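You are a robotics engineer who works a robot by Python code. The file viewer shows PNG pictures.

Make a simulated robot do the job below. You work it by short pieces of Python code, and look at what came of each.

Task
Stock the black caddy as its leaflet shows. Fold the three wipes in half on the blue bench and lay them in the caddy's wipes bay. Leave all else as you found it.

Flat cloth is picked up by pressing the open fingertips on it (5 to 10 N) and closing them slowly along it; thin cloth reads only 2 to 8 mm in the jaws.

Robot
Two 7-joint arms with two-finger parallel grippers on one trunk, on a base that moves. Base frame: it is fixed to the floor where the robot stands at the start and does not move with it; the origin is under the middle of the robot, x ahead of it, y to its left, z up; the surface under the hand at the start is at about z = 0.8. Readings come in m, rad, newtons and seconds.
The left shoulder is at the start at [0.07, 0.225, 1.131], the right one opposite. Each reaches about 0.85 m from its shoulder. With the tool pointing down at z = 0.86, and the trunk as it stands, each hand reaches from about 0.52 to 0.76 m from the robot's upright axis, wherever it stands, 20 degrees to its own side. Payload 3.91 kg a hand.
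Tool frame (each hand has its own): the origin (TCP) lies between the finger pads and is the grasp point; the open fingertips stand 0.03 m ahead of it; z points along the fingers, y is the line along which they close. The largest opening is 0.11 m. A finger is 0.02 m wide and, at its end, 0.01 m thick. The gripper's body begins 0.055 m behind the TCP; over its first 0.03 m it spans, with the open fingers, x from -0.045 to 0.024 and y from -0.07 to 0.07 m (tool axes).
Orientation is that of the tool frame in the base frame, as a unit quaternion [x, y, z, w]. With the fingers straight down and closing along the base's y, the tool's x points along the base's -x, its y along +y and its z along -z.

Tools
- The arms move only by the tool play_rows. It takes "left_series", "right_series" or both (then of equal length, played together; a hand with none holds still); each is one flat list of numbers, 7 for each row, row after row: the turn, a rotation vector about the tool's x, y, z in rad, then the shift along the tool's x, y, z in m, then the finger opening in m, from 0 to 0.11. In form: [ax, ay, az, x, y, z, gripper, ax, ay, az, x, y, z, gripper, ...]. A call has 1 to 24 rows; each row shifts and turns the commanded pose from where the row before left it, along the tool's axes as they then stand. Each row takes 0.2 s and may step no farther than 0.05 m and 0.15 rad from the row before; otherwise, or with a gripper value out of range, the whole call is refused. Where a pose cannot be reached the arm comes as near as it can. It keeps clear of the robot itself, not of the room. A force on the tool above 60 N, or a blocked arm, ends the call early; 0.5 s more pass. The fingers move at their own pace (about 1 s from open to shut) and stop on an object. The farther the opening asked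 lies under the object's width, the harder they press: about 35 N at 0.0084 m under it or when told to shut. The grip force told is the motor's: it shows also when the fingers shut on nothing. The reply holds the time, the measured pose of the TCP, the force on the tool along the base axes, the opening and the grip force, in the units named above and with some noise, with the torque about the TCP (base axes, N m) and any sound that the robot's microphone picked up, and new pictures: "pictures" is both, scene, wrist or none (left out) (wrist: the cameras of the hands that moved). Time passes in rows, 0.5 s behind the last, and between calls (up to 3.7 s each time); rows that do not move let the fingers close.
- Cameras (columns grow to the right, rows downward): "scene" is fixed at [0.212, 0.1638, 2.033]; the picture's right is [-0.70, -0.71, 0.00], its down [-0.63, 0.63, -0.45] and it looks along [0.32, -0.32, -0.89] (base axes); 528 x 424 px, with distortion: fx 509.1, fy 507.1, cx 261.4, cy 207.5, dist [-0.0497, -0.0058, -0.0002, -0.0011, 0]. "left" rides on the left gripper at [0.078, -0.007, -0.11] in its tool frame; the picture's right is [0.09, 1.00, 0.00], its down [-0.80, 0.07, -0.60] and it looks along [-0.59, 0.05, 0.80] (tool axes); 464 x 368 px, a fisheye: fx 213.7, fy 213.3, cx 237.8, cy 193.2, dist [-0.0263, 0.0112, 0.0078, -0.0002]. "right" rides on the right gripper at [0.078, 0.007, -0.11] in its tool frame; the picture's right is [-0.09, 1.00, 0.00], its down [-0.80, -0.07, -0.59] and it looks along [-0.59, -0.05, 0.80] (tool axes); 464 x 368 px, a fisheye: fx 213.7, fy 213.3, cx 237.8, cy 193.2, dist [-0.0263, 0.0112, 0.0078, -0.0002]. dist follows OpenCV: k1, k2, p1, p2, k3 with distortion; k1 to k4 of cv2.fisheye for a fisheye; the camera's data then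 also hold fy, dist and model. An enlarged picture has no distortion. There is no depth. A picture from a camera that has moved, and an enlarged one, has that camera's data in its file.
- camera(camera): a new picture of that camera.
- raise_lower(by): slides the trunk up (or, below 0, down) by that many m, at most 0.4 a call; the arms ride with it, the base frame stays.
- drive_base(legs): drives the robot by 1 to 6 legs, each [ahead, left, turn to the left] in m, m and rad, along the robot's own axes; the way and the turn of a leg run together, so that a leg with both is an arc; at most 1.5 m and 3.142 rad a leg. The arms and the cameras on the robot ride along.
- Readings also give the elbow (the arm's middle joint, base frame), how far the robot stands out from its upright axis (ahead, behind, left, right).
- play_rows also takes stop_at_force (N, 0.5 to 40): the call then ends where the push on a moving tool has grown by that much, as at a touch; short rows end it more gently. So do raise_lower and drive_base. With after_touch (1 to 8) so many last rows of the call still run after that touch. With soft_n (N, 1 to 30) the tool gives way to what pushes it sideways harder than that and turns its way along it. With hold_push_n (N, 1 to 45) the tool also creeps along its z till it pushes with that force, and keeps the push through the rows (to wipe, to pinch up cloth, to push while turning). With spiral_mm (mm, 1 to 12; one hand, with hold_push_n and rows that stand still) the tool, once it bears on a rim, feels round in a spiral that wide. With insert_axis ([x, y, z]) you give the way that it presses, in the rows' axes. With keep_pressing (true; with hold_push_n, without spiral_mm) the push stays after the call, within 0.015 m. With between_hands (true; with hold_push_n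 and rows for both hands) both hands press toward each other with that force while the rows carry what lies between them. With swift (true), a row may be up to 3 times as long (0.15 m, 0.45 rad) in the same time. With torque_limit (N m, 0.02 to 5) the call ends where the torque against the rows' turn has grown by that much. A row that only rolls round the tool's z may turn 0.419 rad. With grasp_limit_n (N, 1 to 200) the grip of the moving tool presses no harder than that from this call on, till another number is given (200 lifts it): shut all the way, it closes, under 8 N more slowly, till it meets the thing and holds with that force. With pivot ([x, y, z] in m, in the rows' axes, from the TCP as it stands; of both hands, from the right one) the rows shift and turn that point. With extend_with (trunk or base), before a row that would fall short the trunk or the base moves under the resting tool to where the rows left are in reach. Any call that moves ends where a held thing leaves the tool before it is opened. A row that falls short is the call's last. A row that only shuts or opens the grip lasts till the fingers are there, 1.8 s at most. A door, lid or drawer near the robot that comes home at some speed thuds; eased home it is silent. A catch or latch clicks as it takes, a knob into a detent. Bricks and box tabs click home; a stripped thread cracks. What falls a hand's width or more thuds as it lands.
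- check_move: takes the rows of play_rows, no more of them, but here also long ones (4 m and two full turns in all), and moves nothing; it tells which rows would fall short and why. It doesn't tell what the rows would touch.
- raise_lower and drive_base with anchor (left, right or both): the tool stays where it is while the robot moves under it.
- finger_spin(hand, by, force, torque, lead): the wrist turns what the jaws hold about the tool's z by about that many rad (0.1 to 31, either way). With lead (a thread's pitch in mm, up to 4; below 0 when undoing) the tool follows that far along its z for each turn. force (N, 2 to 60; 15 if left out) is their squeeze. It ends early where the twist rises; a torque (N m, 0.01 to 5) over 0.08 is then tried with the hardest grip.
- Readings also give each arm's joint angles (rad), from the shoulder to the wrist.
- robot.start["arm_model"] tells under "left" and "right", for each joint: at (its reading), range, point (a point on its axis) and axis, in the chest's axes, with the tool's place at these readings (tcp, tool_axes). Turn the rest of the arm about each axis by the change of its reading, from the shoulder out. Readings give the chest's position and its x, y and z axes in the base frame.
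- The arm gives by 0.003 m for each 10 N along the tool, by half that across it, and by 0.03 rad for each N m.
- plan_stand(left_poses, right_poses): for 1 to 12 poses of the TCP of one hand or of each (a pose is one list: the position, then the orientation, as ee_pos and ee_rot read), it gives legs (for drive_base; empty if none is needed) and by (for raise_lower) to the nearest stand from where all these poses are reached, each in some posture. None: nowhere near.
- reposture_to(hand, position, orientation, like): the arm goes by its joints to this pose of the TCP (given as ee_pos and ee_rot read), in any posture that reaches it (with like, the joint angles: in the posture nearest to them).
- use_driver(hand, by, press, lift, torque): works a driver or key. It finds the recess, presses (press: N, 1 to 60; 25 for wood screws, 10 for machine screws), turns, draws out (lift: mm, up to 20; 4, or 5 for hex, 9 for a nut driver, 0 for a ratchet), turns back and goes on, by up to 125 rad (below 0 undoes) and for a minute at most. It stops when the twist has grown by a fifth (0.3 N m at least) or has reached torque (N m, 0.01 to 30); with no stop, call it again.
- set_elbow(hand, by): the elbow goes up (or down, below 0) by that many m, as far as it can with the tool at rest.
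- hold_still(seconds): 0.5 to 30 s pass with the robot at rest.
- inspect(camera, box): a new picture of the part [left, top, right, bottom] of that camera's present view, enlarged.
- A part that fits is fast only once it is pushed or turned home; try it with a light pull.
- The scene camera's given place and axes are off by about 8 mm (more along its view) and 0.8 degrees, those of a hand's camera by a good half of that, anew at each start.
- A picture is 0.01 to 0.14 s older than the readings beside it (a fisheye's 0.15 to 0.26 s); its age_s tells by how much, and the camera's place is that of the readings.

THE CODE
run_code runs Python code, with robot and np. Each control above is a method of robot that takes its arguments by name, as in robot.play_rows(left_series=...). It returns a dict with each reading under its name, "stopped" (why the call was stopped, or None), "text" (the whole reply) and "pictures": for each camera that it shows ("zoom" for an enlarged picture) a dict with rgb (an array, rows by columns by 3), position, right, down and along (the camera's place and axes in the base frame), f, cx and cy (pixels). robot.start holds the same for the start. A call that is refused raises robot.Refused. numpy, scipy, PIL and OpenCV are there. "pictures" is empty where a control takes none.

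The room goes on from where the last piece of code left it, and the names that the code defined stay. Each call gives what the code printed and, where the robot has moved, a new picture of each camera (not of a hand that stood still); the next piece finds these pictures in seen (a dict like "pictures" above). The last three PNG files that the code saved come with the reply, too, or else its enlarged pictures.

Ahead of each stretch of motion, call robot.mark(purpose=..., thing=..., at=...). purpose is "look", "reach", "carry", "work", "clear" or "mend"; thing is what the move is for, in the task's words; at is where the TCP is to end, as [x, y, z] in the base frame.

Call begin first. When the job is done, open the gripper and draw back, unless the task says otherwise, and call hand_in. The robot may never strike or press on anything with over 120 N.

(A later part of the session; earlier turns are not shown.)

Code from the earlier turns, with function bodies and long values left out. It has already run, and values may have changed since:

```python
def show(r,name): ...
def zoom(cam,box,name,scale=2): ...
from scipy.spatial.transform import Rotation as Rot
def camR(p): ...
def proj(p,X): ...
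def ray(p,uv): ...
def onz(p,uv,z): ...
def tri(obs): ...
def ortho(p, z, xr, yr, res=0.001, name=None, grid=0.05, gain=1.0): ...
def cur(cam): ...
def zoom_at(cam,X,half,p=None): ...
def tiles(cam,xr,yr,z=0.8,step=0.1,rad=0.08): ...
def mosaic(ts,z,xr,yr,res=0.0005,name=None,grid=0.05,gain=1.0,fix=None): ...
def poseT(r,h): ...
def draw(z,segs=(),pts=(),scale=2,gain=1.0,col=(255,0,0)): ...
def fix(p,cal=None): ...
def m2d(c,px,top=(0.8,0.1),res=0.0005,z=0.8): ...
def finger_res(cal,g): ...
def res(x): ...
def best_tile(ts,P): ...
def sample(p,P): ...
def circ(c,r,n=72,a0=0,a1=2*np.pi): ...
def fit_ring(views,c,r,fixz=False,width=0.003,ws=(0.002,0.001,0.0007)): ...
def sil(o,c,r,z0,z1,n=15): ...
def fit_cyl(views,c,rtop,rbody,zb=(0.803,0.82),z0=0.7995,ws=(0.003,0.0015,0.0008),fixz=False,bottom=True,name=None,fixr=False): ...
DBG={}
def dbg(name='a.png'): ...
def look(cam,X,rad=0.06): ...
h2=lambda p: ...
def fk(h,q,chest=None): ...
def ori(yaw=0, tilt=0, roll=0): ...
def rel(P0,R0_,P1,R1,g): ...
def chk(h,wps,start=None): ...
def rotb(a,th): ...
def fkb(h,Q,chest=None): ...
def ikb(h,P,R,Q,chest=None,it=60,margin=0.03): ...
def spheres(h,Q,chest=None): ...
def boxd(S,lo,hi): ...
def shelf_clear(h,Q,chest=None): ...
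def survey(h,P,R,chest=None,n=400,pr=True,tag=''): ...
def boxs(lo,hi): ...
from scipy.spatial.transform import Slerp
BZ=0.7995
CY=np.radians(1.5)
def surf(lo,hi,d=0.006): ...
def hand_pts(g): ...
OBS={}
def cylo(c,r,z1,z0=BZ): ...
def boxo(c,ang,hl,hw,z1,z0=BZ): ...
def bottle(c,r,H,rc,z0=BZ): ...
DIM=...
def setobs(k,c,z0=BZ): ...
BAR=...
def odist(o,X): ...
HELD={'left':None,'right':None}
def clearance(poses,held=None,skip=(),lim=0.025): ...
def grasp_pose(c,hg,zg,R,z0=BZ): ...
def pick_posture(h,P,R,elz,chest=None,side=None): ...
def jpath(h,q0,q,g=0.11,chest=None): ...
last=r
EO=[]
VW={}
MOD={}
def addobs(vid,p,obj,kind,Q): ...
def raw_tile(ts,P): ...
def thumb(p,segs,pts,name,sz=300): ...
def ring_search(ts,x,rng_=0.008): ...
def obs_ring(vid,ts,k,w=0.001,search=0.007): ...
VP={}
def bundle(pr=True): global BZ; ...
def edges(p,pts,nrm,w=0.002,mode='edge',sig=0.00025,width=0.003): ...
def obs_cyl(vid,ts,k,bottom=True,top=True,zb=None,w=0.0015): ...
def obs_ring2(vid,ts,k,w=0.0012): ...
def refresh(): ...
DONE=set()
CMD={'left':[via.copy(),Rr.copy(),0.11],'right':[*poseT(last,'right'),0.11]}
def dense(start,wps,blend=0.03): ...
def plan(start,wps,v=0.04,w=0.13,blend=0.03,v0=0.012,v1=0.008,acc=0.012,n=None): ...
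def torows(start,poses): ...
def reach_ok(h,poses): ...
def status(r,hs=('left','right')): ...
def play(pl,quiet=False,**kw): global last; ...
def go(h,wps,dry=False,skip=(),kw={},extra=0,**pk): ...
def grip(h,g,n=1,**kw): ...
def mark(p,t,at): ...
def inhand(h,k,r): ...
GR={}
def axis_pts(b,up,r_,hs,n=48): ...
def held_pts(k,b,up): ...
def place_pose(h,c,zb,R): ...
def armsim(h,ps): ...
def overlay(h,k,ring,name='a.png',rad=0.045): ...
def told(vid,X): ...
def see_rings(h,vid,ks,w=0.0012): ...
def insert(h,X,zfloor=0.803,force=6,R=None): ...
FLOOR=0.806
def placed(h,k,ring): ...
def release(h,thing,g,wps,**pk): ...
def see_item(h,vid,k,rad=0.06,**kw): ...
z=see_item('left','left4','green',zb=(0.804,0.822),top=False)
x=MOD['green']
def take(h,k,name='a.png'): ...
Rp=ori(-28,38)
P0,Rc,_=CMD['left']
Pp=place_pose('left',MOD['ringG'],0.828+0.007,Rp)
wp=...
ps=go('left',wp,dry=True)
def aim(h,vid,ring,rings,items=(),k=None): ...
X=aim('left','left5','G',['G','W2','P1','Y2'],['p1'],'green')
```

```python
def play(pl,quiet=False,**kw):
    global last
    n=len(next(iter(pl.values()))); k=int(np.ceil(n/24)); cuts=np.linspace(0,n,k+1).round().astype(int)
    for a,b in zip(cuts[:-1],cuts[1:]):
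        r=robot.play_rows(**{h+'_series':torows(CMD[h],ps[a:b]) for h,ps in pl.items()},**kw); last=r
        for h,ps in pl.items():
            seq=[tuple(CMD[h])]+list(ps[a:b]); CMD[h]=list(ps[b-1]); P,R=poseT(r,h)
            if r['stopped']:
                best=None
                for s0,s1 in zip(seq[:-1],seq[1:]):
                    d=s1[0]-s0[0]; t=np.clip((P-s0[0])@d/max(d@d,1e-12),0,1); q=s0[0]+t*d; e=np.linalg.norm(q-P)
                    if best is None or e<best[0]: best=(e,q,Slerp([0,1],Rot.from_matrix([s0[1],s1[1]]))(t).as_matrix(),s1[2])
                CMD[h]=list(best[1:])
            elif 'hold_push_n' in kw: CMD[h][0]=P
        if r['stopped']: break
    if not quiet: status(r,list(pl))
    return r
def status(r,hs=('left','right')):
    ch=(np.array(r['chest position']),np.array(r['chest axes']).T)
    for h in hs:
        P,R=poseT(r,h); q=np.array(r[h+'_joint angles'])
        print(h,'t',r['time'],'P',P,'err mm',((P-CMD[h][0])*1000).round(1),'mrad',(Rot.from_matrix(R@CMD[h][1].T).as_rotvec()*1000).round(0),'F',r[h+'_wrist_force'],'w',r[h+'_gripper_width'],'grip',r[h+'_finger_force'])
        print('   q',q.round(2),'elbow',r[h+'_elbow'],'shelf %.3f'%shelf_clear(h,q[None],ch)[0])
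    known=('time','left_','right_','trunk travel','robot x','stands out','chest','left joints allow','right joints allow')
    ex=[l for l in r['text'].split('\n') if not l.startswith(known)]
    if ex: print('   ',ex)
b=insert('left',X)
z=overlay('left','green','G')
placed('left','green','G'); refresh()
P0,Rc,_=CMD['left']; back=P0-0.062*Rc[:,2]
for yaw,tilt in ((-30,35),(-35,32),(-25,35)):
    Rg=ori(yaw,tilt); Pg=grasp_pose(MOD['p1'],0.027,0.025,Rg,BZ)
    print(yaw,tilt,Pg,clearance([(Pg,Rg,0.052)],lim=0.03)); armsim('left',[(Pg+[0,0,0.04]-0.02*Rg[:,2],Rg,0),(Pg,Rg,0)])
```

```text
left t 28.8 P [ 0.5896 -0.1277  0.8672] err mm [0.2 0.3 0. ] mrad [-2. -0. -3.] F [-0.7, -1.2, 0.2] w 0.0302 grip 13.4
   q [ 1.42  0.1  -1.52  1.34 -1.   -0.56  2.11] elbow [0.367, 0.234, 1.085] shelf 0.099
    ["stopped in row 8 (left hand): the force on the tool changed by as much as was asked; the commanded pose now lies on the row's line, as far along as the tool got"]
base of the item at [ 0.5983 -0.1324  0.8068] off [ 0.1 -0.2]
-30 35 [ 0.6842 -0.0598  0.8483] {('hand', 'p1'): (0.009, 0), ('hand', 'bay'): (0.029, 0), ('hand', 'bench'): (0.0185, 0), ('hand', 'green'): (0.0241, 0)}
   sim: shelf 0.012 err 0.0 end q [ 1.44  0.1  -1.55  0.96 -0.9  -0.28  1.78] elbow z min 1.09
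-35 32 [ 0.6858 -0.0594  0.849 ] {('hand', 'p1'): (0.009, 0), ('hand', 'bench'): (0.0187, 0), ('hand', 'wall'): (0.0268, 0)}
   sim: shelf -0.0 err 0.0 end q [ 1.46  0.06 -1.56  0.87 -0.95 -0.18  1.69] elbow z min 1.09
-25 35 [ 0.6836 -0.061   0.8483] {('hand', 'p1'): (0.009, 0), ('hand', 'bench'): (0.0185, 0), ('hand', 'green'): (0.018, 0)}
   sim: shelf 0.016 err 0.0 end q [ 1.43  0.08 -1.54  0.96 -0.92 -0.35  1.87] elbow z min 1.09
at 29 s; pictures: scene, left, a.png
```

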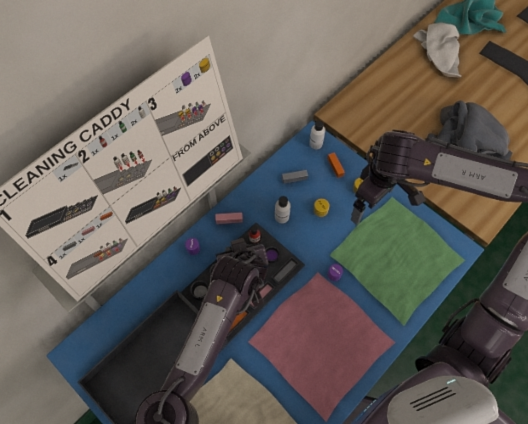

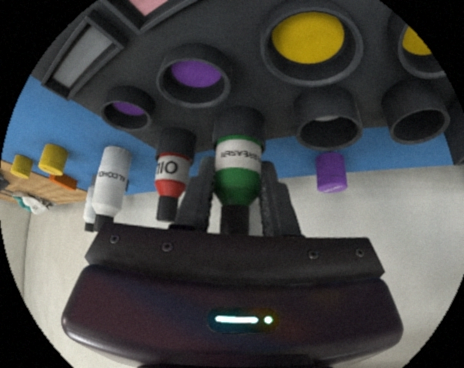

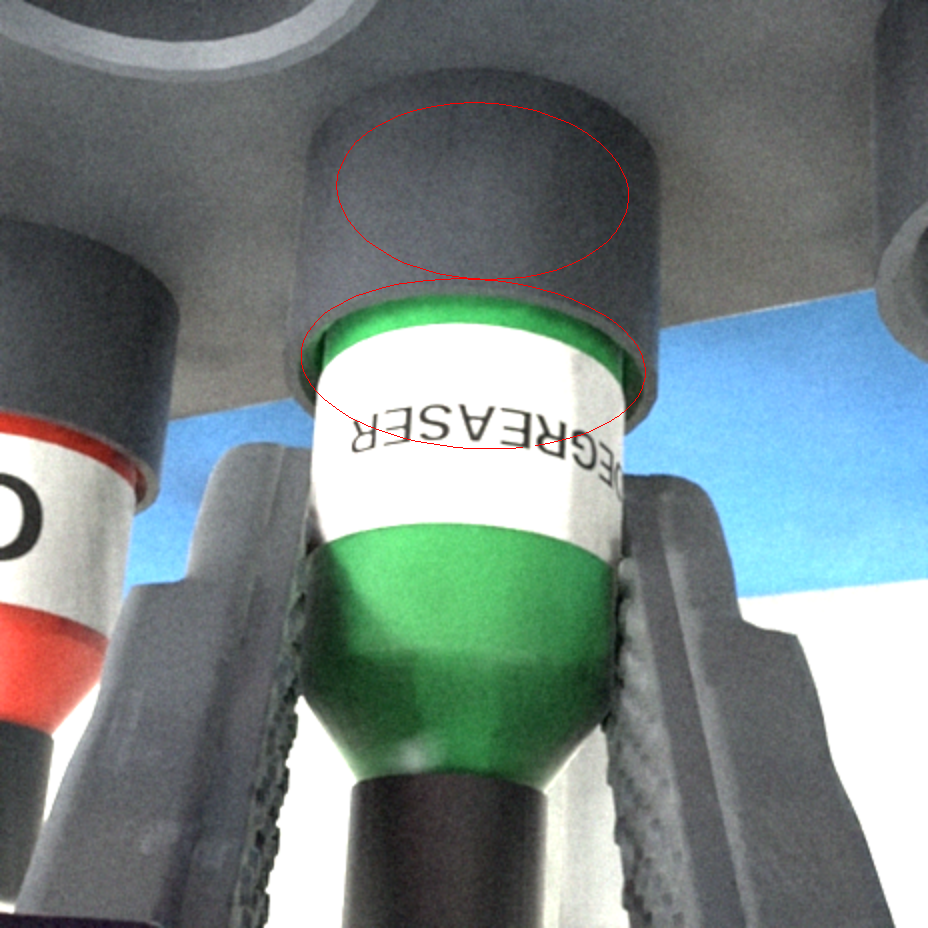

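```python
Rg=ori(-30,40); Pg=grasp_pose(MOD['p1'],0.027,0.022,Rg,BZ)
back=P0-0.055*Rc[:,2]
save=list(CMD['left']); CMD['left'][2]=0.046
wp=[(back,Rc,0.046,0.0),(np.array([0.572,-0.03,0.905]),Rg,0.05,0.04),(Pg+[-0.04,0.023,0.022],Rg,0.052,0.03),(Pg,Rg,0.052)]
ps=go('left',wp,dry=True); armsim('left',ps); CMD['left']=save
print(back,Pg)
```

```text
left 10 rows; every row is in reach {('hand', 'ringW2'): (0.0165, 36), ('hand', 'ringG'): (0.0113, 0), ('hand', 'red'): (0.0121, 0), ('hand', 'green'): (0.0066, 0), ('hand', 'p1'): (0.009, 58), ('hand', 'bay'): (0.0129, 59), ('hand', 'bench'): (0.0157, 59)}
   sim: shelf 0.056 err 0.0 end q [ 1.39  0.17 -1.54  1.07 -0.79 -0.35  1.76] elbow z min 1.07
[ 0.5595 -0.1121  0.9105] [ 0.6844 -0.0599  0.8446]
at 29 s; pictures: scene
```

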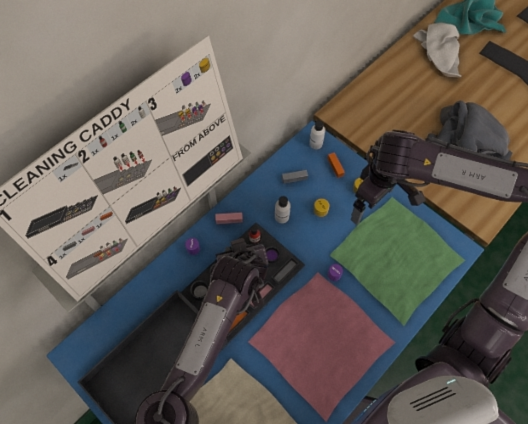

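```python
Rg=ori(-30,38); Pg=grasp_pose(MOD['p1'],0.027,0.022,Rg,BZ)
release('left','green bottle',0.046,[(back,Rc,0.046)],v1=0.03)
wp=[(np.array([0.575,-0.035,0.905]),Rg,0.05,0.04),(Pg+[-0.04,0.023,0.022],Rg,0.052,0.03),(Pg,Rg,0.052)]
ps=go('left',wp,dry=True); armsim('left',ps)
mark('reach','purple tin',Pg)
r=go('left',wp,extra=1)
P,R=poseT(r,'left'); print('tin in tool axes',R.T@(np.r_[MOD['p1'][:2],BZ+0.027]-P))
z=look('left',MOD['p1'][:3],0.05); x=MOD['p1']
draw(fix(z),[circ([x[0],x[1],BZ],x[4])[0],circ(x[:3],x[3])[0]],gain=1.5).save('a.png')
```

```text
left t 30.3 P [ 0.5589 -0.112   0.9097] err mm [-0.6  0.1 -0.8] mrad [-0. -2. -2.] F [0.1, -1.6, -1.5] w 0.0462 grip 0.1
   q [ 1.46  0.16 -1.44  1.52 -1.18 -0.59  2.25] elbow [0.368, 0.254, 1.098] shelf 0.117
left 8 rows; every row is in reach {('hand', 'green'): (0.0136, 6), ('hand', 'ringW2'): (0.0166, 32), ('hand', 'p1'): (0.009, 58), ('hand', 'bench'): (0.0158, 59), ('hand', 'bay'): (0.0184, 59)}
   sim: shelf 0.048 err 0.0 end q [ 1.4   0.14 -1.52  1.02 -0.84 -0.34  1.75] elbow z min 1.08
left t 32.4 P [ 0.6845 -0.0603  0.8444] err mm [-0.4 -0.1 -0.7] mrad [ 1.  1. -1.] F [-1.1, -1.6, -1.2] w 0.0512 grip 0.0
   q [ 1.4   0.15 -1.51  1.05 -0.85 -0.36  1.76] elbow [0.365, 0.251, 1.076] shelf 0.048
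tin in tool axes [-0.0007  0.0003  0.0216]
at 32 s; pictures: scene, left, a.png
```

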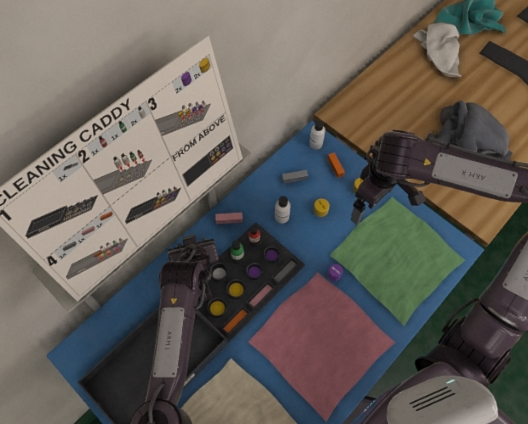

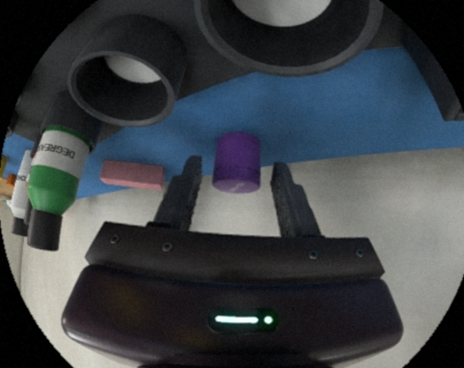

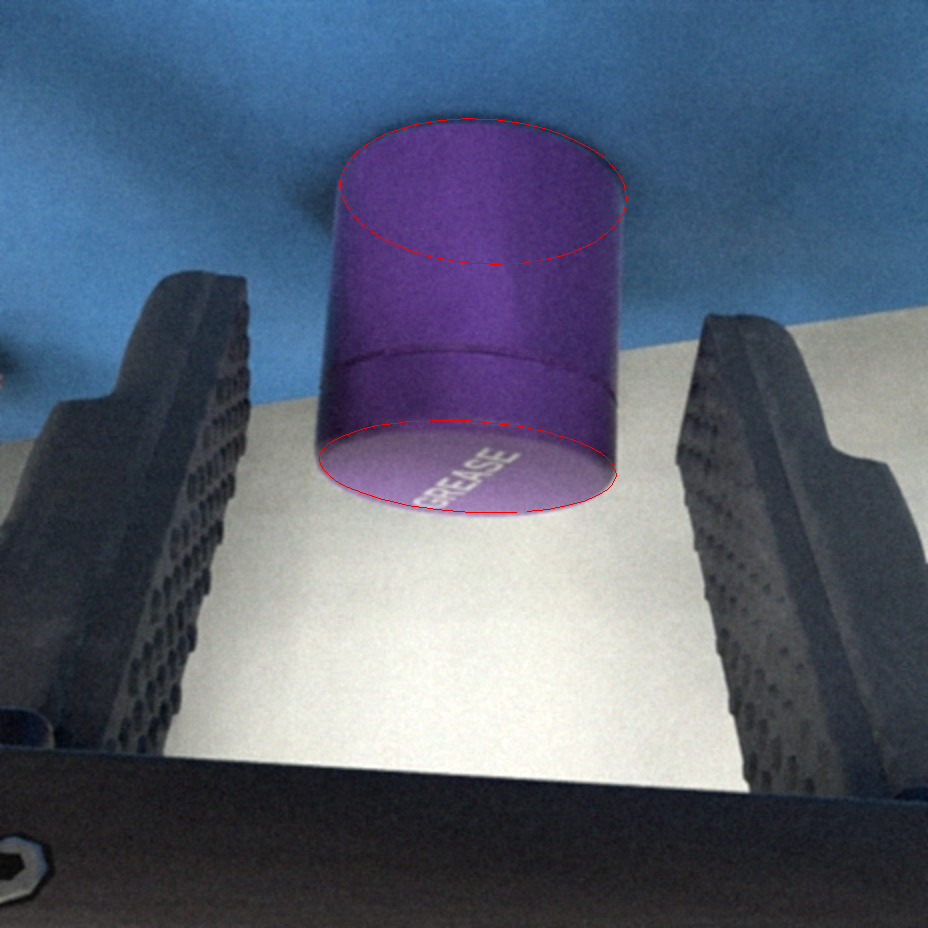

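```python
r=grip('left',0.0,grasp_limit_n=15)
take('left','p1','a.png')
P0,Rc,_=CMD['left']; park=np.array([0.525,0.155,0.915]); Rk=ori(-22,38)
wp=[(P0+[-0.015,0.009,0.03],Rc,0,0.02),(P0+[-0.06,0.05,0.062],Rc,0,0.05),(park,Rk,0)]
ps=go('left',wp,dry=True); armsim('left',ps)
CMD['right']=[*poseT(last,'right'),0.11]
Rw=ori(8,35); Pw=grasp_pose(MOD['w1'],0.058,0.016,Rw,BZ); preR=Pw-0.10*Rw[:,2]
chs=(np.array(last['chest position']),np.array(last['chest axes']).T)
for ez in (1.10,1.16,1.22):
    q,el=pick_posture('right',preR,Rw,ez,chs); print(q,el); jpath('right',np.array(last['right_joint angles']),q,chest=chs)
```

```text
left t 34.3 P [ 0.6848 -0.0601  0.8452] err mm [-0.1  0.1  0.1] mrad [5. 2. 1.] F [-0.4, -1.6, -2.2] w 0.0328 grip 12.2
   q [ 1.4   0.15 -1.51  1.05 -0.85 -0.36  1.76] elbow [0.365, 0.251, 1.076] shelf 0.048
off-centre before grip -0.24
side edges mm -0.15 -0.0 near bottom edge (out +) mm -1.0
left 11 rows; every row is in reach {('hand', 'bench'): (0.0178, 0), ('load', 'bench'): (0.0031, 0)}
   sim: shelf 0.037 err 0.0 end q [ 1.38  1.02 -1.34  2.09 -1.11 -0.44  2.1 ] elbow z min 1.08
[ 1.1963  1.2719 -0.9706  1.9971 -1.296  -0.3062  2.0386] [ 0.1721 -0.5064  1.0999]
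shelf 0.169 {('hand', 'y2'): (0.0726, 17), ('hand', 'y1'): (0.072, 21), ('hand', 'w1'): (0.0596, 22), ('hand', 'red'): (0.0777, 24)}
[[ 0.42  0.41  0.41  0.42  0.43  0.45  0.48  0.51  0.53]
 [-0.4  -0.44 -0.46 -0.46 -0.45 -0.43 -0.4  -0.35 -0.31]
 [ 1.01  1.    0.99  0.97  0.95  0.94  0.93  0.94  0.95]]
elbow [[ 0.13  0.09  0.07  0.06  0.06  0.07  0.1   0.13  0.17]
 [-0.45 -0.47 -0.49 -0.51 -0.52 -0.52 -0.52 -0.52 -0.51]
 [ 1.32  1.3   1.26  1.22  1.19  1.15  1.12  1.11  1.1 ]]
[ 1.9709  1.3043 -1.8625  2.0247 -1.0935 -0.1952  2.1171] [ 0.1631 -0.5089  1.1601]
shelf 0.169 {('hand', 'y2'): (0.0611, 15), ('hand', 'bench'): (0.0676, 16), ('hand', 'y1'): (0.0531, 20), ('hand', 'w1'): (0.0646, 22), ('hand', 'red'): (0.0777, 24)}
[[ 0.42  0.4   0.39  0.4   0.42  0.45  0.48  0.51  0.53]
 [-0.4  -0.45 -0.48 -0.48 -0.45 -0.41 -0.37 -0.33 -0.31]
 [ 1.01  1.    0.98  0.95  0.93  0.92  0.92  0.93  0.95]]
elbow [[ 0.13  0.08  0.04  0.03  0.04  0.06  0.1   0.13  0.16]
 [-0.45 -0.47 -0.49 -0.51 -0.52 -0.52 -0.52 -0.52 -0.51]
 [ 1.32  1.3   1.26  1.21  1.17  1.14  1.13  1.13  1.16]]
[ 2.5111  1.1743 -2.5179  2.0485 -0.8838 -0.1019  2.2093] [ 0.159  -0.4967  1.2201]
shelf 0.169 {('hand', 'bench'): (0.0434, 14), ('hand', 'y2'): (0.0711, 12), ('hand', 'y1'): (0.0317, 17), ('hand', 'w1'): (0.0479, 22), ('hand', 'red'): (0.0706, 22)}
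[[ 0.42  0.4   0.39  0.4   0.43  0.47  0.49  0.52  0.53]
 [-0.4  -0.46 -0.48 -0.45 -0.41 -0.35 -0.3  -0.29 -0.31]
 [ 1.01  1.    0.97  0.93  0.91  0.9   0.91  0.92  0.95]]
elbow [[ 0.13  0.06  0.03  0.02  0.04  0.08  0.12  0.15  0.16]
 [-0.45 -0.48 -0.5  -0.51 -0.52 -0.52 -0.52 -0.51 -0.5 ]
 [ 1.32  1.29  1.24  1.19  1.15  1.13  1.14  1.17  1.22]]
at 34 s; pictures: scene, left, a.png
```

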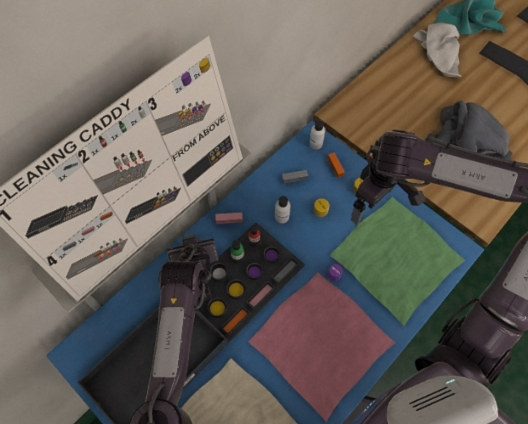

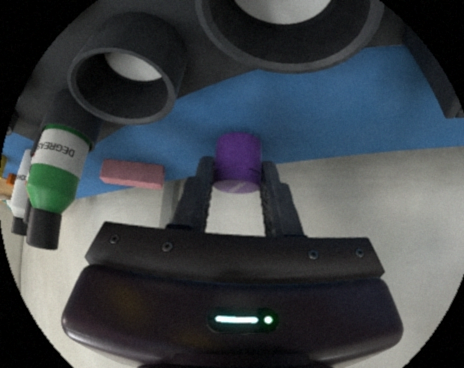

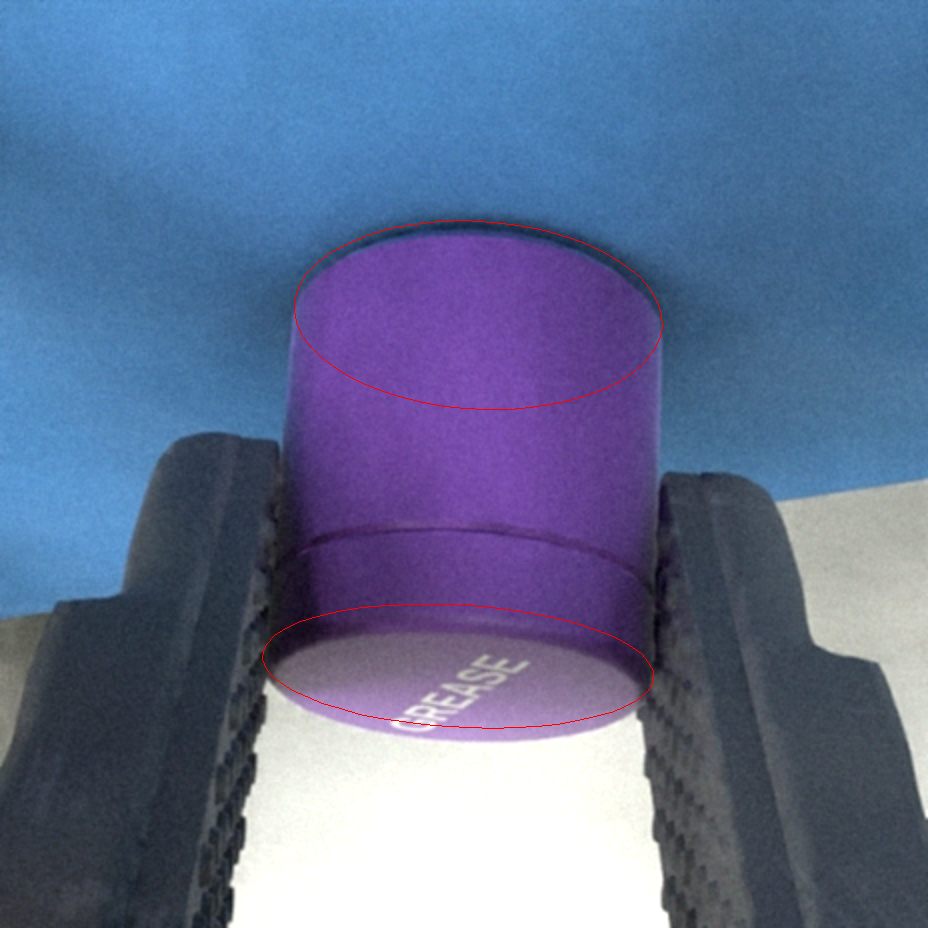

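```python
GR['left']=(GR['left'][0]+0.0011*GR['left'][1],GR['left'][1])
mark('carry','purple tin',park)
r=go('left',wp)
qR,el=pick_posture('right',preR,Rw,1.10,chs)
mark('reach','white bottle',Pw)
r=robot.reposture_to(hand='right',position=preR.tolist(),orientation=Rot.from_matrix(Rw).as_quat().tolist(),like=qR.tolist()); last=r
CMD['right']=[preR.copy(),Rw.copy(),0.11]; status(r)
```

```text
left t 37.0 P [0.524  0.1551 0.9147] err mm [-1.   0.1 -0.3] mrad [ 0. -1. -1.] F [0.2, -1.9, -1.2] w 0.0328 grip 11.9
   q [ 1.4   1.03 -1.37  2.1  -1.11 -0.43  2.11] elbow [0.238, 0.473, 1.103] shelf 0.169
left t 40.9 P [0.5241 0.1557 0.915 ] err mm [-0.9  0.7  0. ] mrad [ 0. -1. -1.] F [-0.7, -2.2, -1.5] w 0.0328 grip 12.1
   q [ 1.4   1.04 -1.36  2.1  -1.1  -0.44  2.1 ] elbow [0.237, 0.473, 1.104] shelf 0.169
right t 40.9 P [ 0.5342 -0.3066  0.9541] err mm [ 0.1 -0.2  0.3] mrad [ 5.  1. -4.] F [-1.9, -0.4, 0.6] w 0.11 grip 0.1
   q [ 1.15  1.27 -0.92  2.01 -1.31 -0.31  2.04] elbow [0.17, -0.507, 1.098] shelf 0.171
at 41 s; pictures: scene, right, left
```

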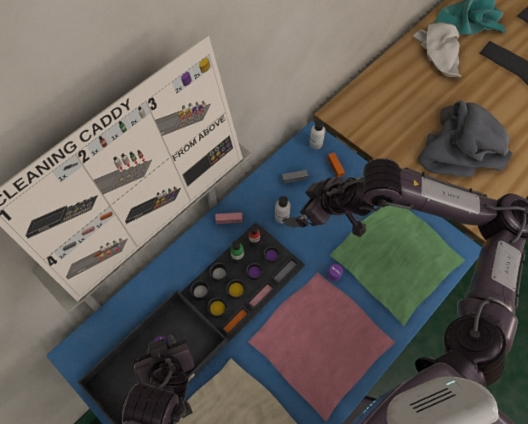

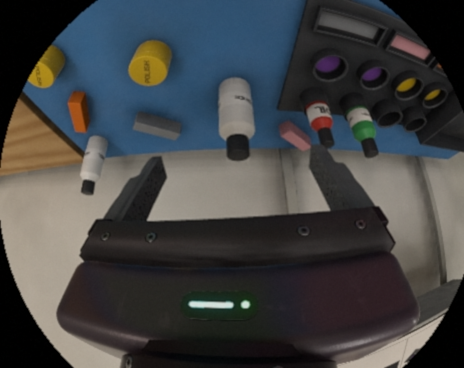

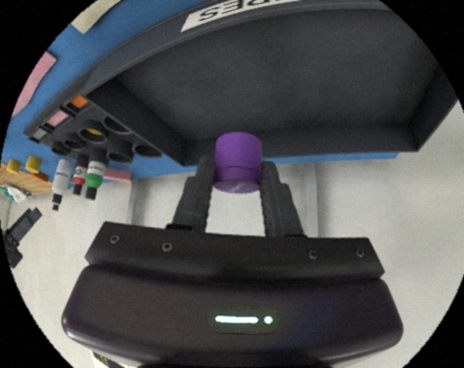

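```python
see_rings('right','right1',['P2','P1','Y2','Y1'],w=0.0015)
for it in ['w1','w2','y1','y2']: see_item('right','right1',it,rad=max(0.035,DIM[it][1]*0.65),zb=(0.804,0.822),w=0.002)
obs_cyl('scene0',[look('scene',MOD['y2'][:3],0.05)],'y2')
bundle(); dbg('b.png'); refresh()
Pw=grasp_pose(MOD['w1'],0.058,0.016,Rw,BZ)
wp=[(Pw-0.045*Rw[:,2],Rw,0.058),(Pw,Rw,0.056)]
ps=go('right',wp,dry=True); armsim('right',ps)
```

```text
cost 116.4995492691324 BZ 0.8009507484889152 pad [0.0096 0.0554 0.0298]
scene [ 4.7683 -0.7572 -0.9878  0.4087  5.8753  6.1418]
left [ 4.2198 -2.5731 -0.3312 -0.0377 -2.7339  1.8889]
right [-2.9223 -3.2916 -6.3118  2.7868  3.3332  5.0983]
left0 [-0.7 -0.   0.8  0.2  0.5 -0.4]
right0 [ 0.   0.6 -0.4  0.1  0.1 -0.2]
scene0 [ 0. -0. -0.  0.  0.  0.]
left1 [ 0.2 -0.9 -0.7 -0.4 -0.2  0.4]
left2 [ 0.5 -0.1  0.   0.2 -0.1 -0.5]
left3 [-0.1  0.8 -0.5 -0.2 -0.1  0.2]
left5 [ 0.  -0.4  0.2  0.   0.1 -0. ]
right1 [ 0.1 -0.2 -0.   0.1 -0.4  0.2]
ringW1 [ 0.5945 -0.0021  0.8284  0.0212]
ringW2 [ 0.5961 -0.0672  0.8283  0.0212]
ringG [ 0.598  -0.1322  0.8284  0.0181]
ringR [ 0.5998 -0.1951  0.8284  0.0161]
ringY1 [ 0.5341 -0.0039  0.8184  0.0225]
ringY2 [ 0.5359 -0.0688  0.8183  0.0224]
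ringP1 [ 0.5379 -0.1337  0.8184  0.0192]
ringP2 [ 0.54   -0.1968  0.8184  0.019 ]
y1 [ 0.5405 -0.3862  0.8313  0.0196  0.0201]
y2 [ 0.5079 -0.5119  0.8313  0.0196  0.0202]
p2 [ 0.3919 -0.2739  0.8351  0.0166  0.0171]
p1 [ 0.6965 -0.067   0.8352  0.0166  0.017 ]
w1 [ 0.6    -0.2971  0.8992  0.0109  0.0192]
w2 [ 0.696  -0.5368  0.8992  0.0109  0.0192]
red [0.701  0.1323 0.8772 0.008  0.0139]
green [0.6939 0.2502 0.887  0.0093 0.0158]
[('scene0', 'w2', 'top', np.float64(0.3)), ('scene0', 'red', 'sil', np.float64(0.34)), ('scene0', 'green', 'sil', np.float64(0.42)), ('right0', 'ringP1', 'ring', np.float64(0.32)), ('scene0', 'y2', 'sil', np.float64(1.0)), ('scene0', 'y2', 'bot', np.float64(0.91))]
right 6 rows; every row is in reach {('hand', 'w1'): (0.009, 55)}
   sim: shelf 0.141 err 0.0 end q [ 1.04  1.11 -1.03  1.75 -1.07 -0.43  1.82] elbow z min 1.06
at 41 s; pictures: scene, b.png
```

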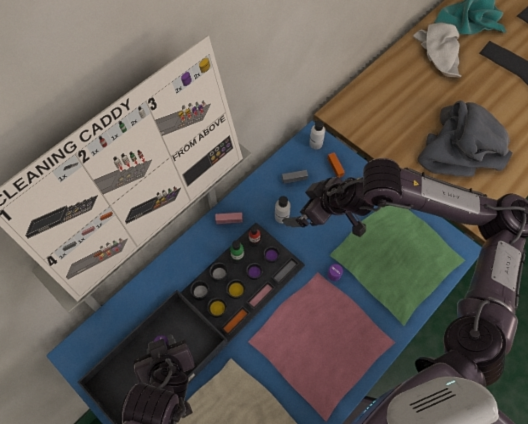

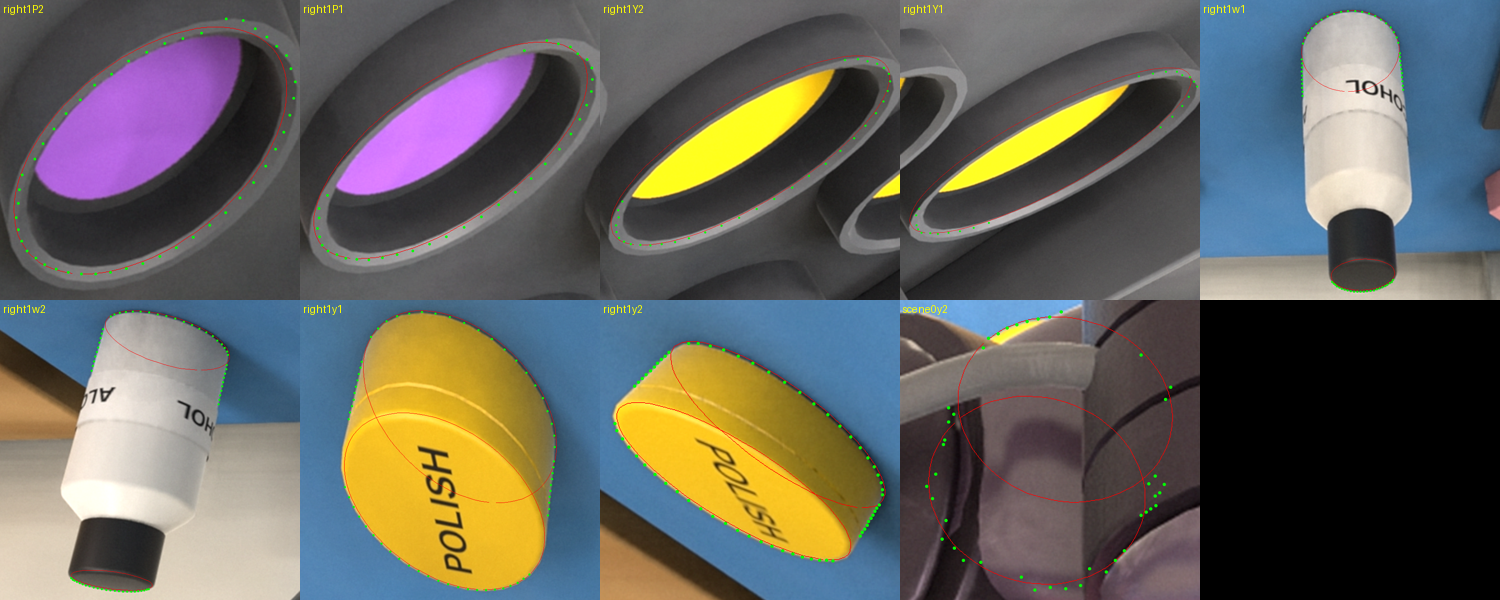

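```python
EO[:]=[e for e in EO if e[:2]!=('scene0','y2')]
mark('reach','white bottle',Pw)
r=go('right',wp,extra=1)
def grab(h,k,force=15):
    global last
    pre=last; P,R=poseT(pre,h); off=(R.T@(np.r_[MOD[k][:2],BZ]-P))[1]
    assert abs(off)<0.003, off
    r=grip(h,0.0,grasp_limit_n=force); take(h,k); print('in-hand from pose before',inhand(h,k,pre)[0],'after',GR[h][0])
grab('right','w1')
P0,Rc,_=CMD['right']; Rp=ori(18,35)
Pp=place_pose('right',MOD['ringW2'],0.828+0.007,Rp)
wp=[(P0+[-0.008,0,0.028],Rc,0,0.02),(np.array([0.525,-0.24,P0[2]+0.04]),ori(10,35),0,0.05),(np.array([0.525,-0.09,Pp[2]+0.012]),Rp,0,0.04),(Pp+[-0.004,0,0.01],Rp,0,0.012),(Pp,Rp,0)]
ps=go('right',wp,dry=True); armsim('right',ps)
```

```text
right t 42.5 P [ 0.5913 -0.2982  0.8714] err mm [ 0.4  0.2 -0.7] mrad [ 1.  0. -3.] F [-1.6, -0.8, 2.0] w 0.0574 grip 0.0
   q [ 1.03  1.11 -1.01  1.76 -1.08 -0.44  1.84] elbow [0.203, -0.486, 1.062] shelf 0.142
right t 44.3 P [ 0.5908 -0.2984  0.8716] err mm [-0.1  0.  -0.5] mrad [-1.  2. -4.] F [-1.5, -1.4, 2.0] w 0.0364 grip 12.4
   q [ 1.03  1.11 -1.01  1.77 -1.08 -0.44  1.84] elbow [0.203, -0.486, 1.062] shelf 0.142
off-centre before grip 0.07
side edges mm 0.1 -0.3 near bottom edge (out +) mm 0.2
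off-centre before grip -0.19
in-hand from pose before [0.0332 0.     0.0627] after [0.0328 0.     0.0633]
right 11 rows; every row is in reach {('load', 'bench'): (0.0042, 0), ('load', 'ringW2'): (0.0066, 59)}
   sim: shelf 0.095 err 0.0 end q [ 1.23  0.57 -1.13  1.7  -1.33 -0.64  2.12] elbow z min 1.05
at 44 s; pictures: scene, right, a.png
```

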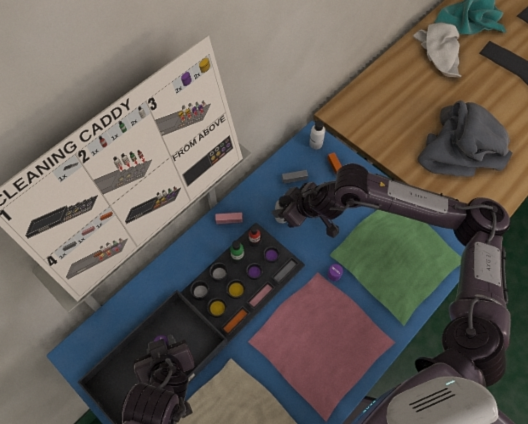

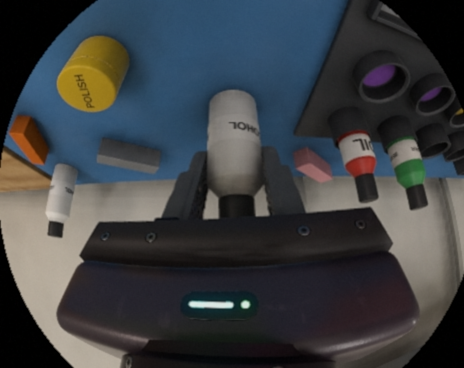

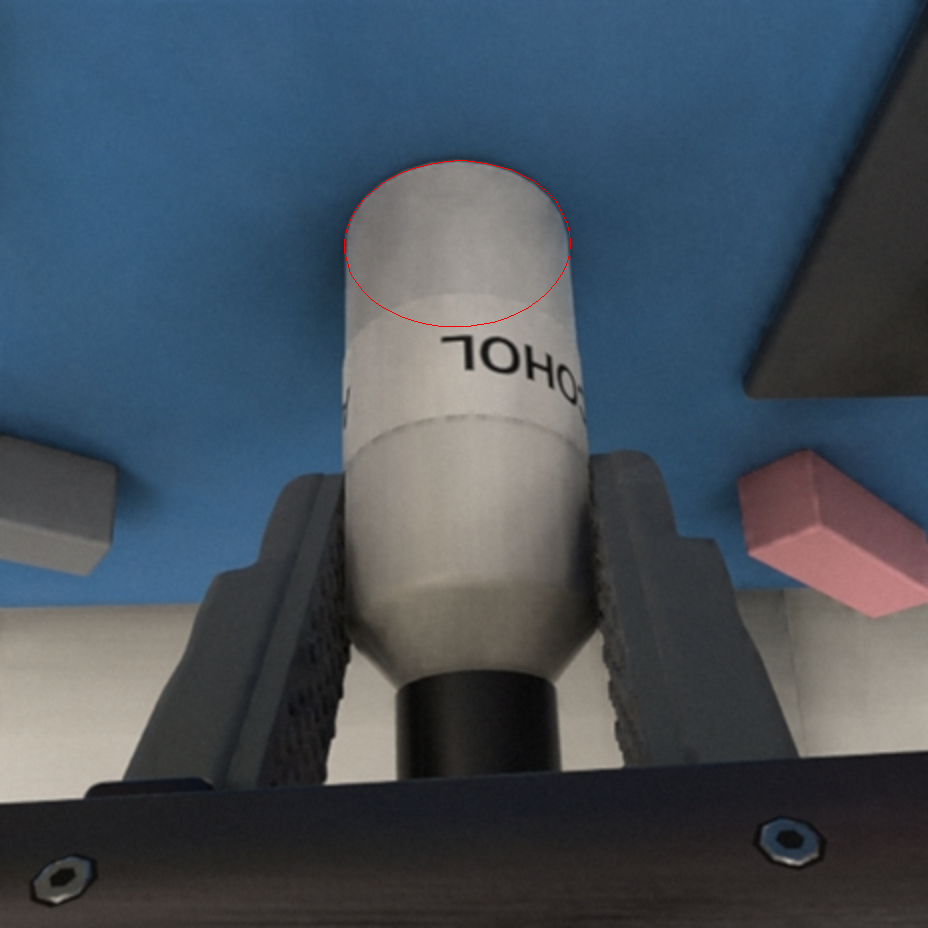

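```python
BV={k:[] for k in BAR}
for k in BAR: BV[k].append(look('right',[*BAR[k][:2],0.81],0.05))
mark('carry','white bottle',place_pose('right',MOD['ringW2'],FLOOR,Rp))
r=go('right',wp,extra=2,v=0.035)
X=aim('right','right2','W2',['W2','W1','Y2','Y1'],[],'w1')
```

```text
right t 48.0 P [ 0.5867 -0.0704  0.9058] err mm [-0.4 -0.3  0.2] mrad [-4. -1. -2.] F [-1.2, 0.5, 0.5] w 0.0364 grip 12.6
   q [ 1.48  0.62 -1.44  1.74 -1.2  -0.49  2.25] elbow [0.325, -0.382, 1.107] shelf 0.105
view corr [-0.2  0.3  0.3  0.2  0.1  0.1] ring [ 0.5961 -0.0676  0.8281] to go mm [ 0.33  0.2  -7.08] axis [-0.0025  0.0023  1.    ]
at 48 s; pictures: scene, right, b.png, a.png
```

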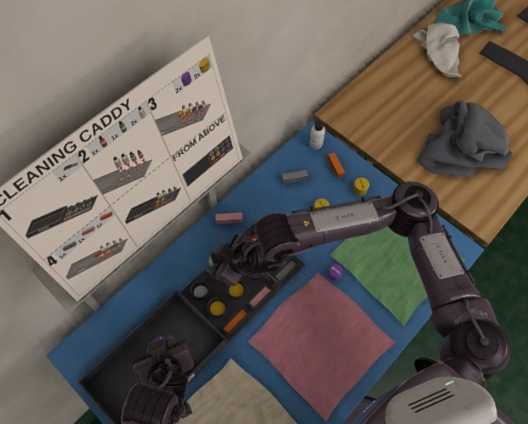

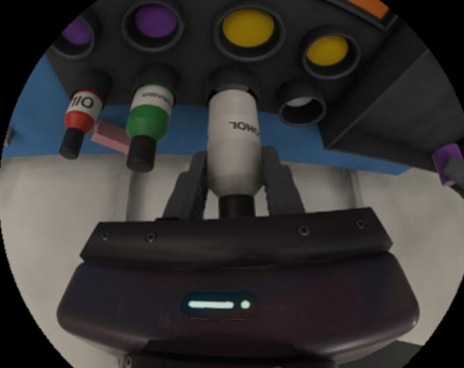

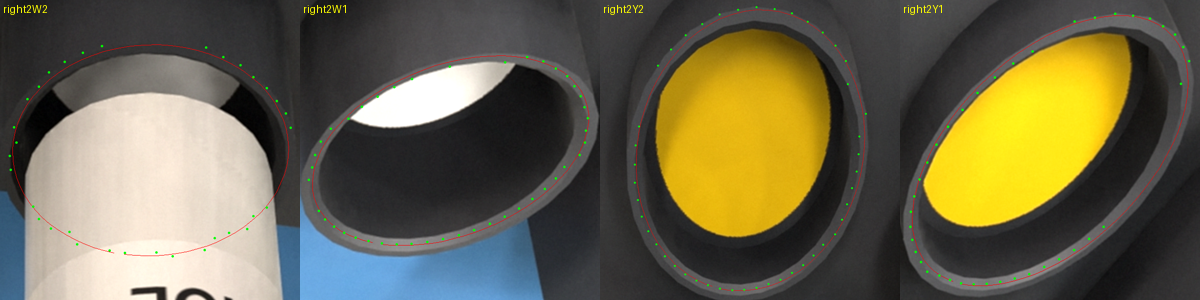

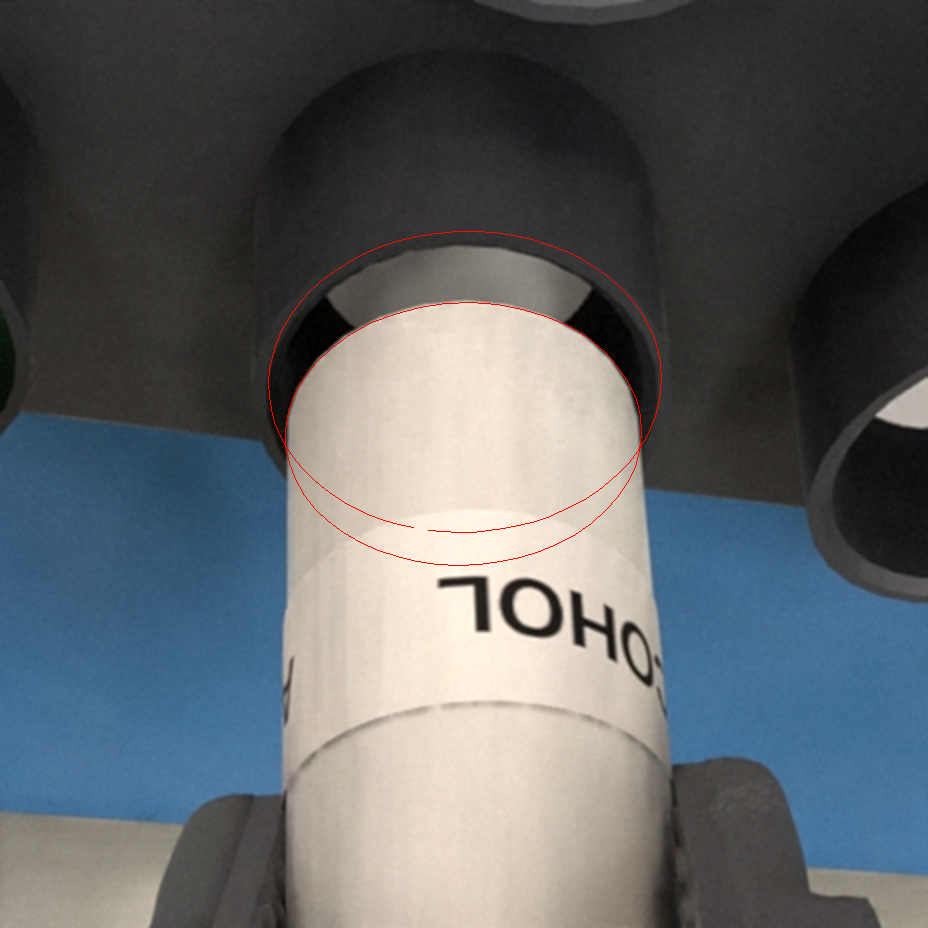

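```python
obs_cyl('scene0',[look('scene',MOD['y2'][:3],0.05)],'y2'); DBG.clear()
b=insert('right',X)
z=overlay('right','w1','W2')
placed('right','w1','W2'); refresh()
OBS['wood']=[boxo((0.46,-1.0),CY,0.32,0.39,0.83,0.7)]
P0,Rc,_=CMD['right']; back=P0-0.055*Rc[:,2]
Rg=ori(-20,35); Pg=grasp_pose(MOD['w2'],0.058,0.016,Rg,BZ)
save=list(CMD['right']); CMD['right'][2]=0.052
wp=[(back,Rc,0.052,0.0),(np.array([0.54,-0.28,0.945]),ori(0,35),0.056,0.1),(Pg-0.085*Rg[:,2],Rg,0.058,0.04),(Pg,Rg,0.058)]
ps=go('right',wp,dry=True); armsim('right',ps); CMD['right']=save
```

```text
right t 50.4 P [ 0.5876 -0.0701  0.8776] err mm [ 0.1 -0.2  0. ] mrad [-4. -1. -2.] F [-1.3, -1.0, 0.9] w 0.0364 grip 12.4
   q [ 1.42  0.62 -1.46  1.73 -1.13 -0.53  2.2 ] elbow [0.323, -0.383, 1.093] shelf 0.105
    ["stopped in row 8 (right hand): the force on the tool changed by as much as was asked; the commanded pose now lies on the row's line, as far along as the tool got"]
base of the item at [ 0.5966 -0.0675  0.807 ] off [0.6 0.1]
right 18 rows; every row is in reach {('hand', 'green'): (0.0042, 0), ('hand', 'w1'): (0.0069, 3), ('hand', 'w2'): (0.01, 52)}
   sim: shelf 0.11 err 0.0 end q [ 1.41  0.95 -1.42  0.87 -0.93 -0.22  1.74] elbow z min 1.1
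at 50 s; pictures: scene, right, a.png
```

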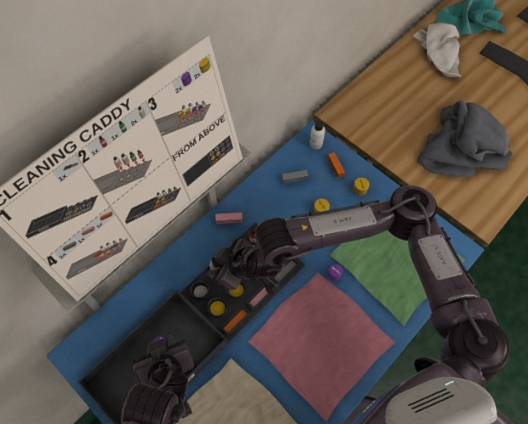

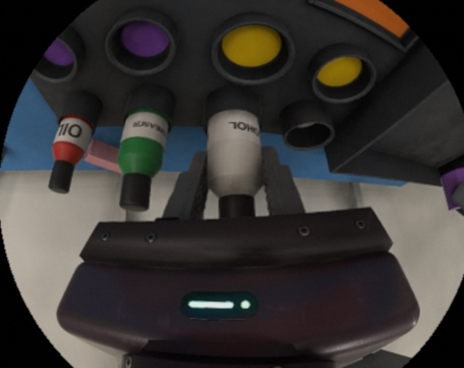

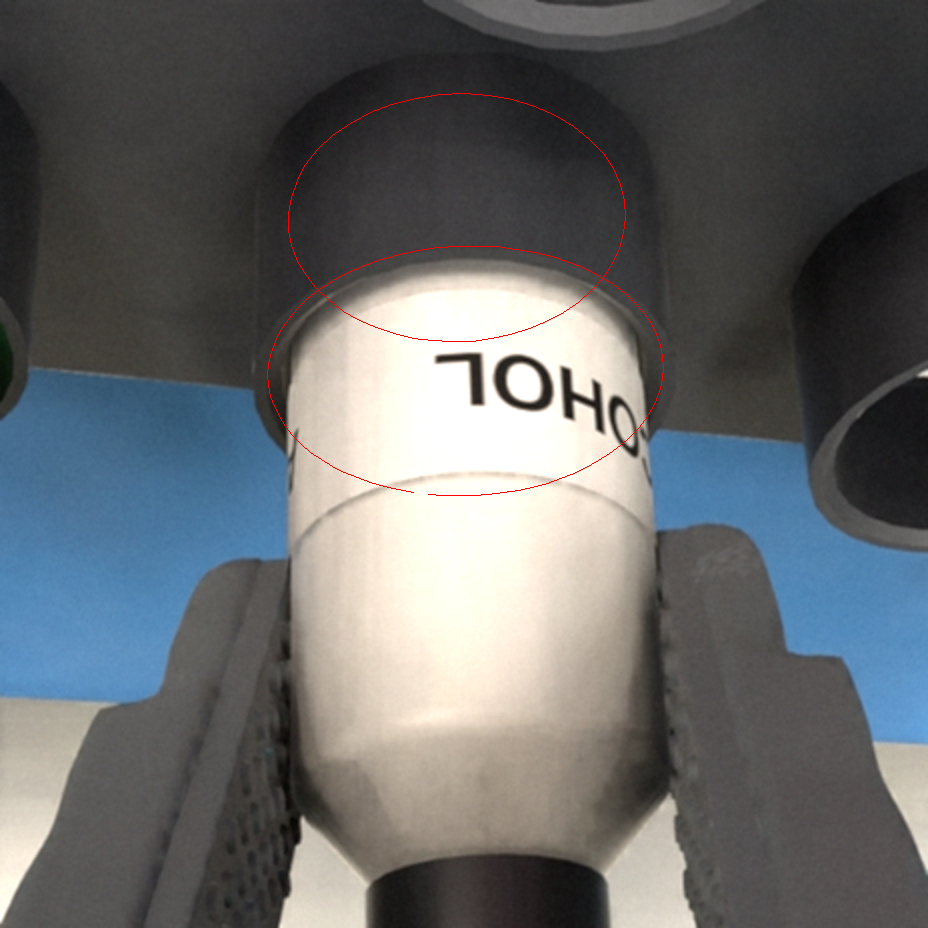

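```python
release('right','white bottle',0.048,[(back,Rc,0.048)],v1=0.03)
mark('reach','second white bottle',Pg)
r=go('right',wp[1:],v0=0.02,extra=1)
z=see_item('right','right3','w2',zb=(0.804,0.822),top=False,w=0.002); see_item('right','right3','y2',rad=0.035) if False else None
bundle(pr=False); print(MOD['w2'],VP['right3']*1000); dbg('b.png')
for k in ['grey','orange']: BV[k].append(look('right',[*BAR[k][:2],0.81],0.05))
grab('right','w2')
P0,Rc,_=CMD['right']; Rp=ori(14,35)
Pp=place_pose('right',MOD['ringW1'],0.828+0.007,Rp)
wp=[(P0+[-0.01,0.004,0.035],Rc,0,0.03),(np.array([0.535,-0.29,P0[2]+0.058]),ori(0,35),0,0.12),(np.array([0.515,-0.03,Pp[2]+0.016]),Rp,0,0.05),(Pp+[-0.004,0,0.012],Rp,0,0.014),(Pp,Rp,0)]
ps=go('right',wp,dry=True); armsim('right',ps)
print('seated',clearance([(place_pose('right',MOD['ringW1'],FLOOR,Rp),Rp,0.048)],lim=0.02))
def handgap(a,b):
    from scipy.spatial import cKDTree
    A=a[0]+hand_pts(a[2])@a[1].T; B=b[0]+hand_pts(b[2])@b[1].T
    return cKDTree(A).query(B)[0].min()
print('gap to left hand',min(handgap(CMD['left'],p) for p in ps))
```

```text
right t 51.9 P [ 0.5577 -0.0804  0.9222] err mm [ 0.2 -0.7 -0.5] mrad [-5.  1.  0.] F [-1.5, -1.0, 0.1] w 0.0484 grip 0.1
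   q [ 1.48  0.68 -1.39  1.87 -1.28 -0.49  2.33] elbow [0.315, -0.398, 1.11] shelf 0.132
right t 56.3 P [ 0.687  -0.5341  0.8714] err mm [-0.3 -0.4 -0.5] mrad [ 2. -2.  0.] F [-0.8, -1.6, 1.7] w 0.0584 grip 0.1
   q [ 1.4   0.97 -1.38  0.92 -0.94 -0.25  1.74] elbow [0.253, -0.462, 1.1] shelf 0.223
[ 0.6963 -0.5364  0.8992  0.0109  0.0192] [ 0.2927 -0.6885 -0.259  -0.486  -0.1811 -0.0728]
right t 58.0 P [ 0.6869 -0.534   0.8712] err mm [-0.4 -0.3 -0.7] mrad [ 0. -2. -1.] F [-0.7, -1.6, 0.6] w 0.0364 grip 12.7
   q [ 1.4   0.97 -1.38  0.92 -0.94 -0.25  1.74] elbow [0.253, -0.462, 1.1] shelf 0.224
off-centre before grip 0.86
side edges mm -0.0 -0.4 near bottom edge (out +) mm -0.1
off-centre before grip 0.78
in-hand from pose before [0.0326 0.     0.0631] after [0.0324 0.     0.063 ]
right 20 rows; every row is in reach {('load', 'bench'): (0.0064, 0), ('load', 'ringW1'): (0.0067, 59), ('load', 'bay'): (0.018, 56)}
   sim: shelf 0.095 err 0.0 end q [ 1.46  0.38 -1.42  1.6  -1.28 -0.58  2.4 ] elbow z min 1.1
seated {('hand', 'ringW1'): (0.0177, 0), ('hand', 'ringW2'): (0.02, 0), ('hand', 'bay'): (0.0039, 0), ('hand', 'w1'): (0.0025, 0)}
gap to left hand 0.03725726614666361
at 58 s; pictures: scene, right, b.png, a.png
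```

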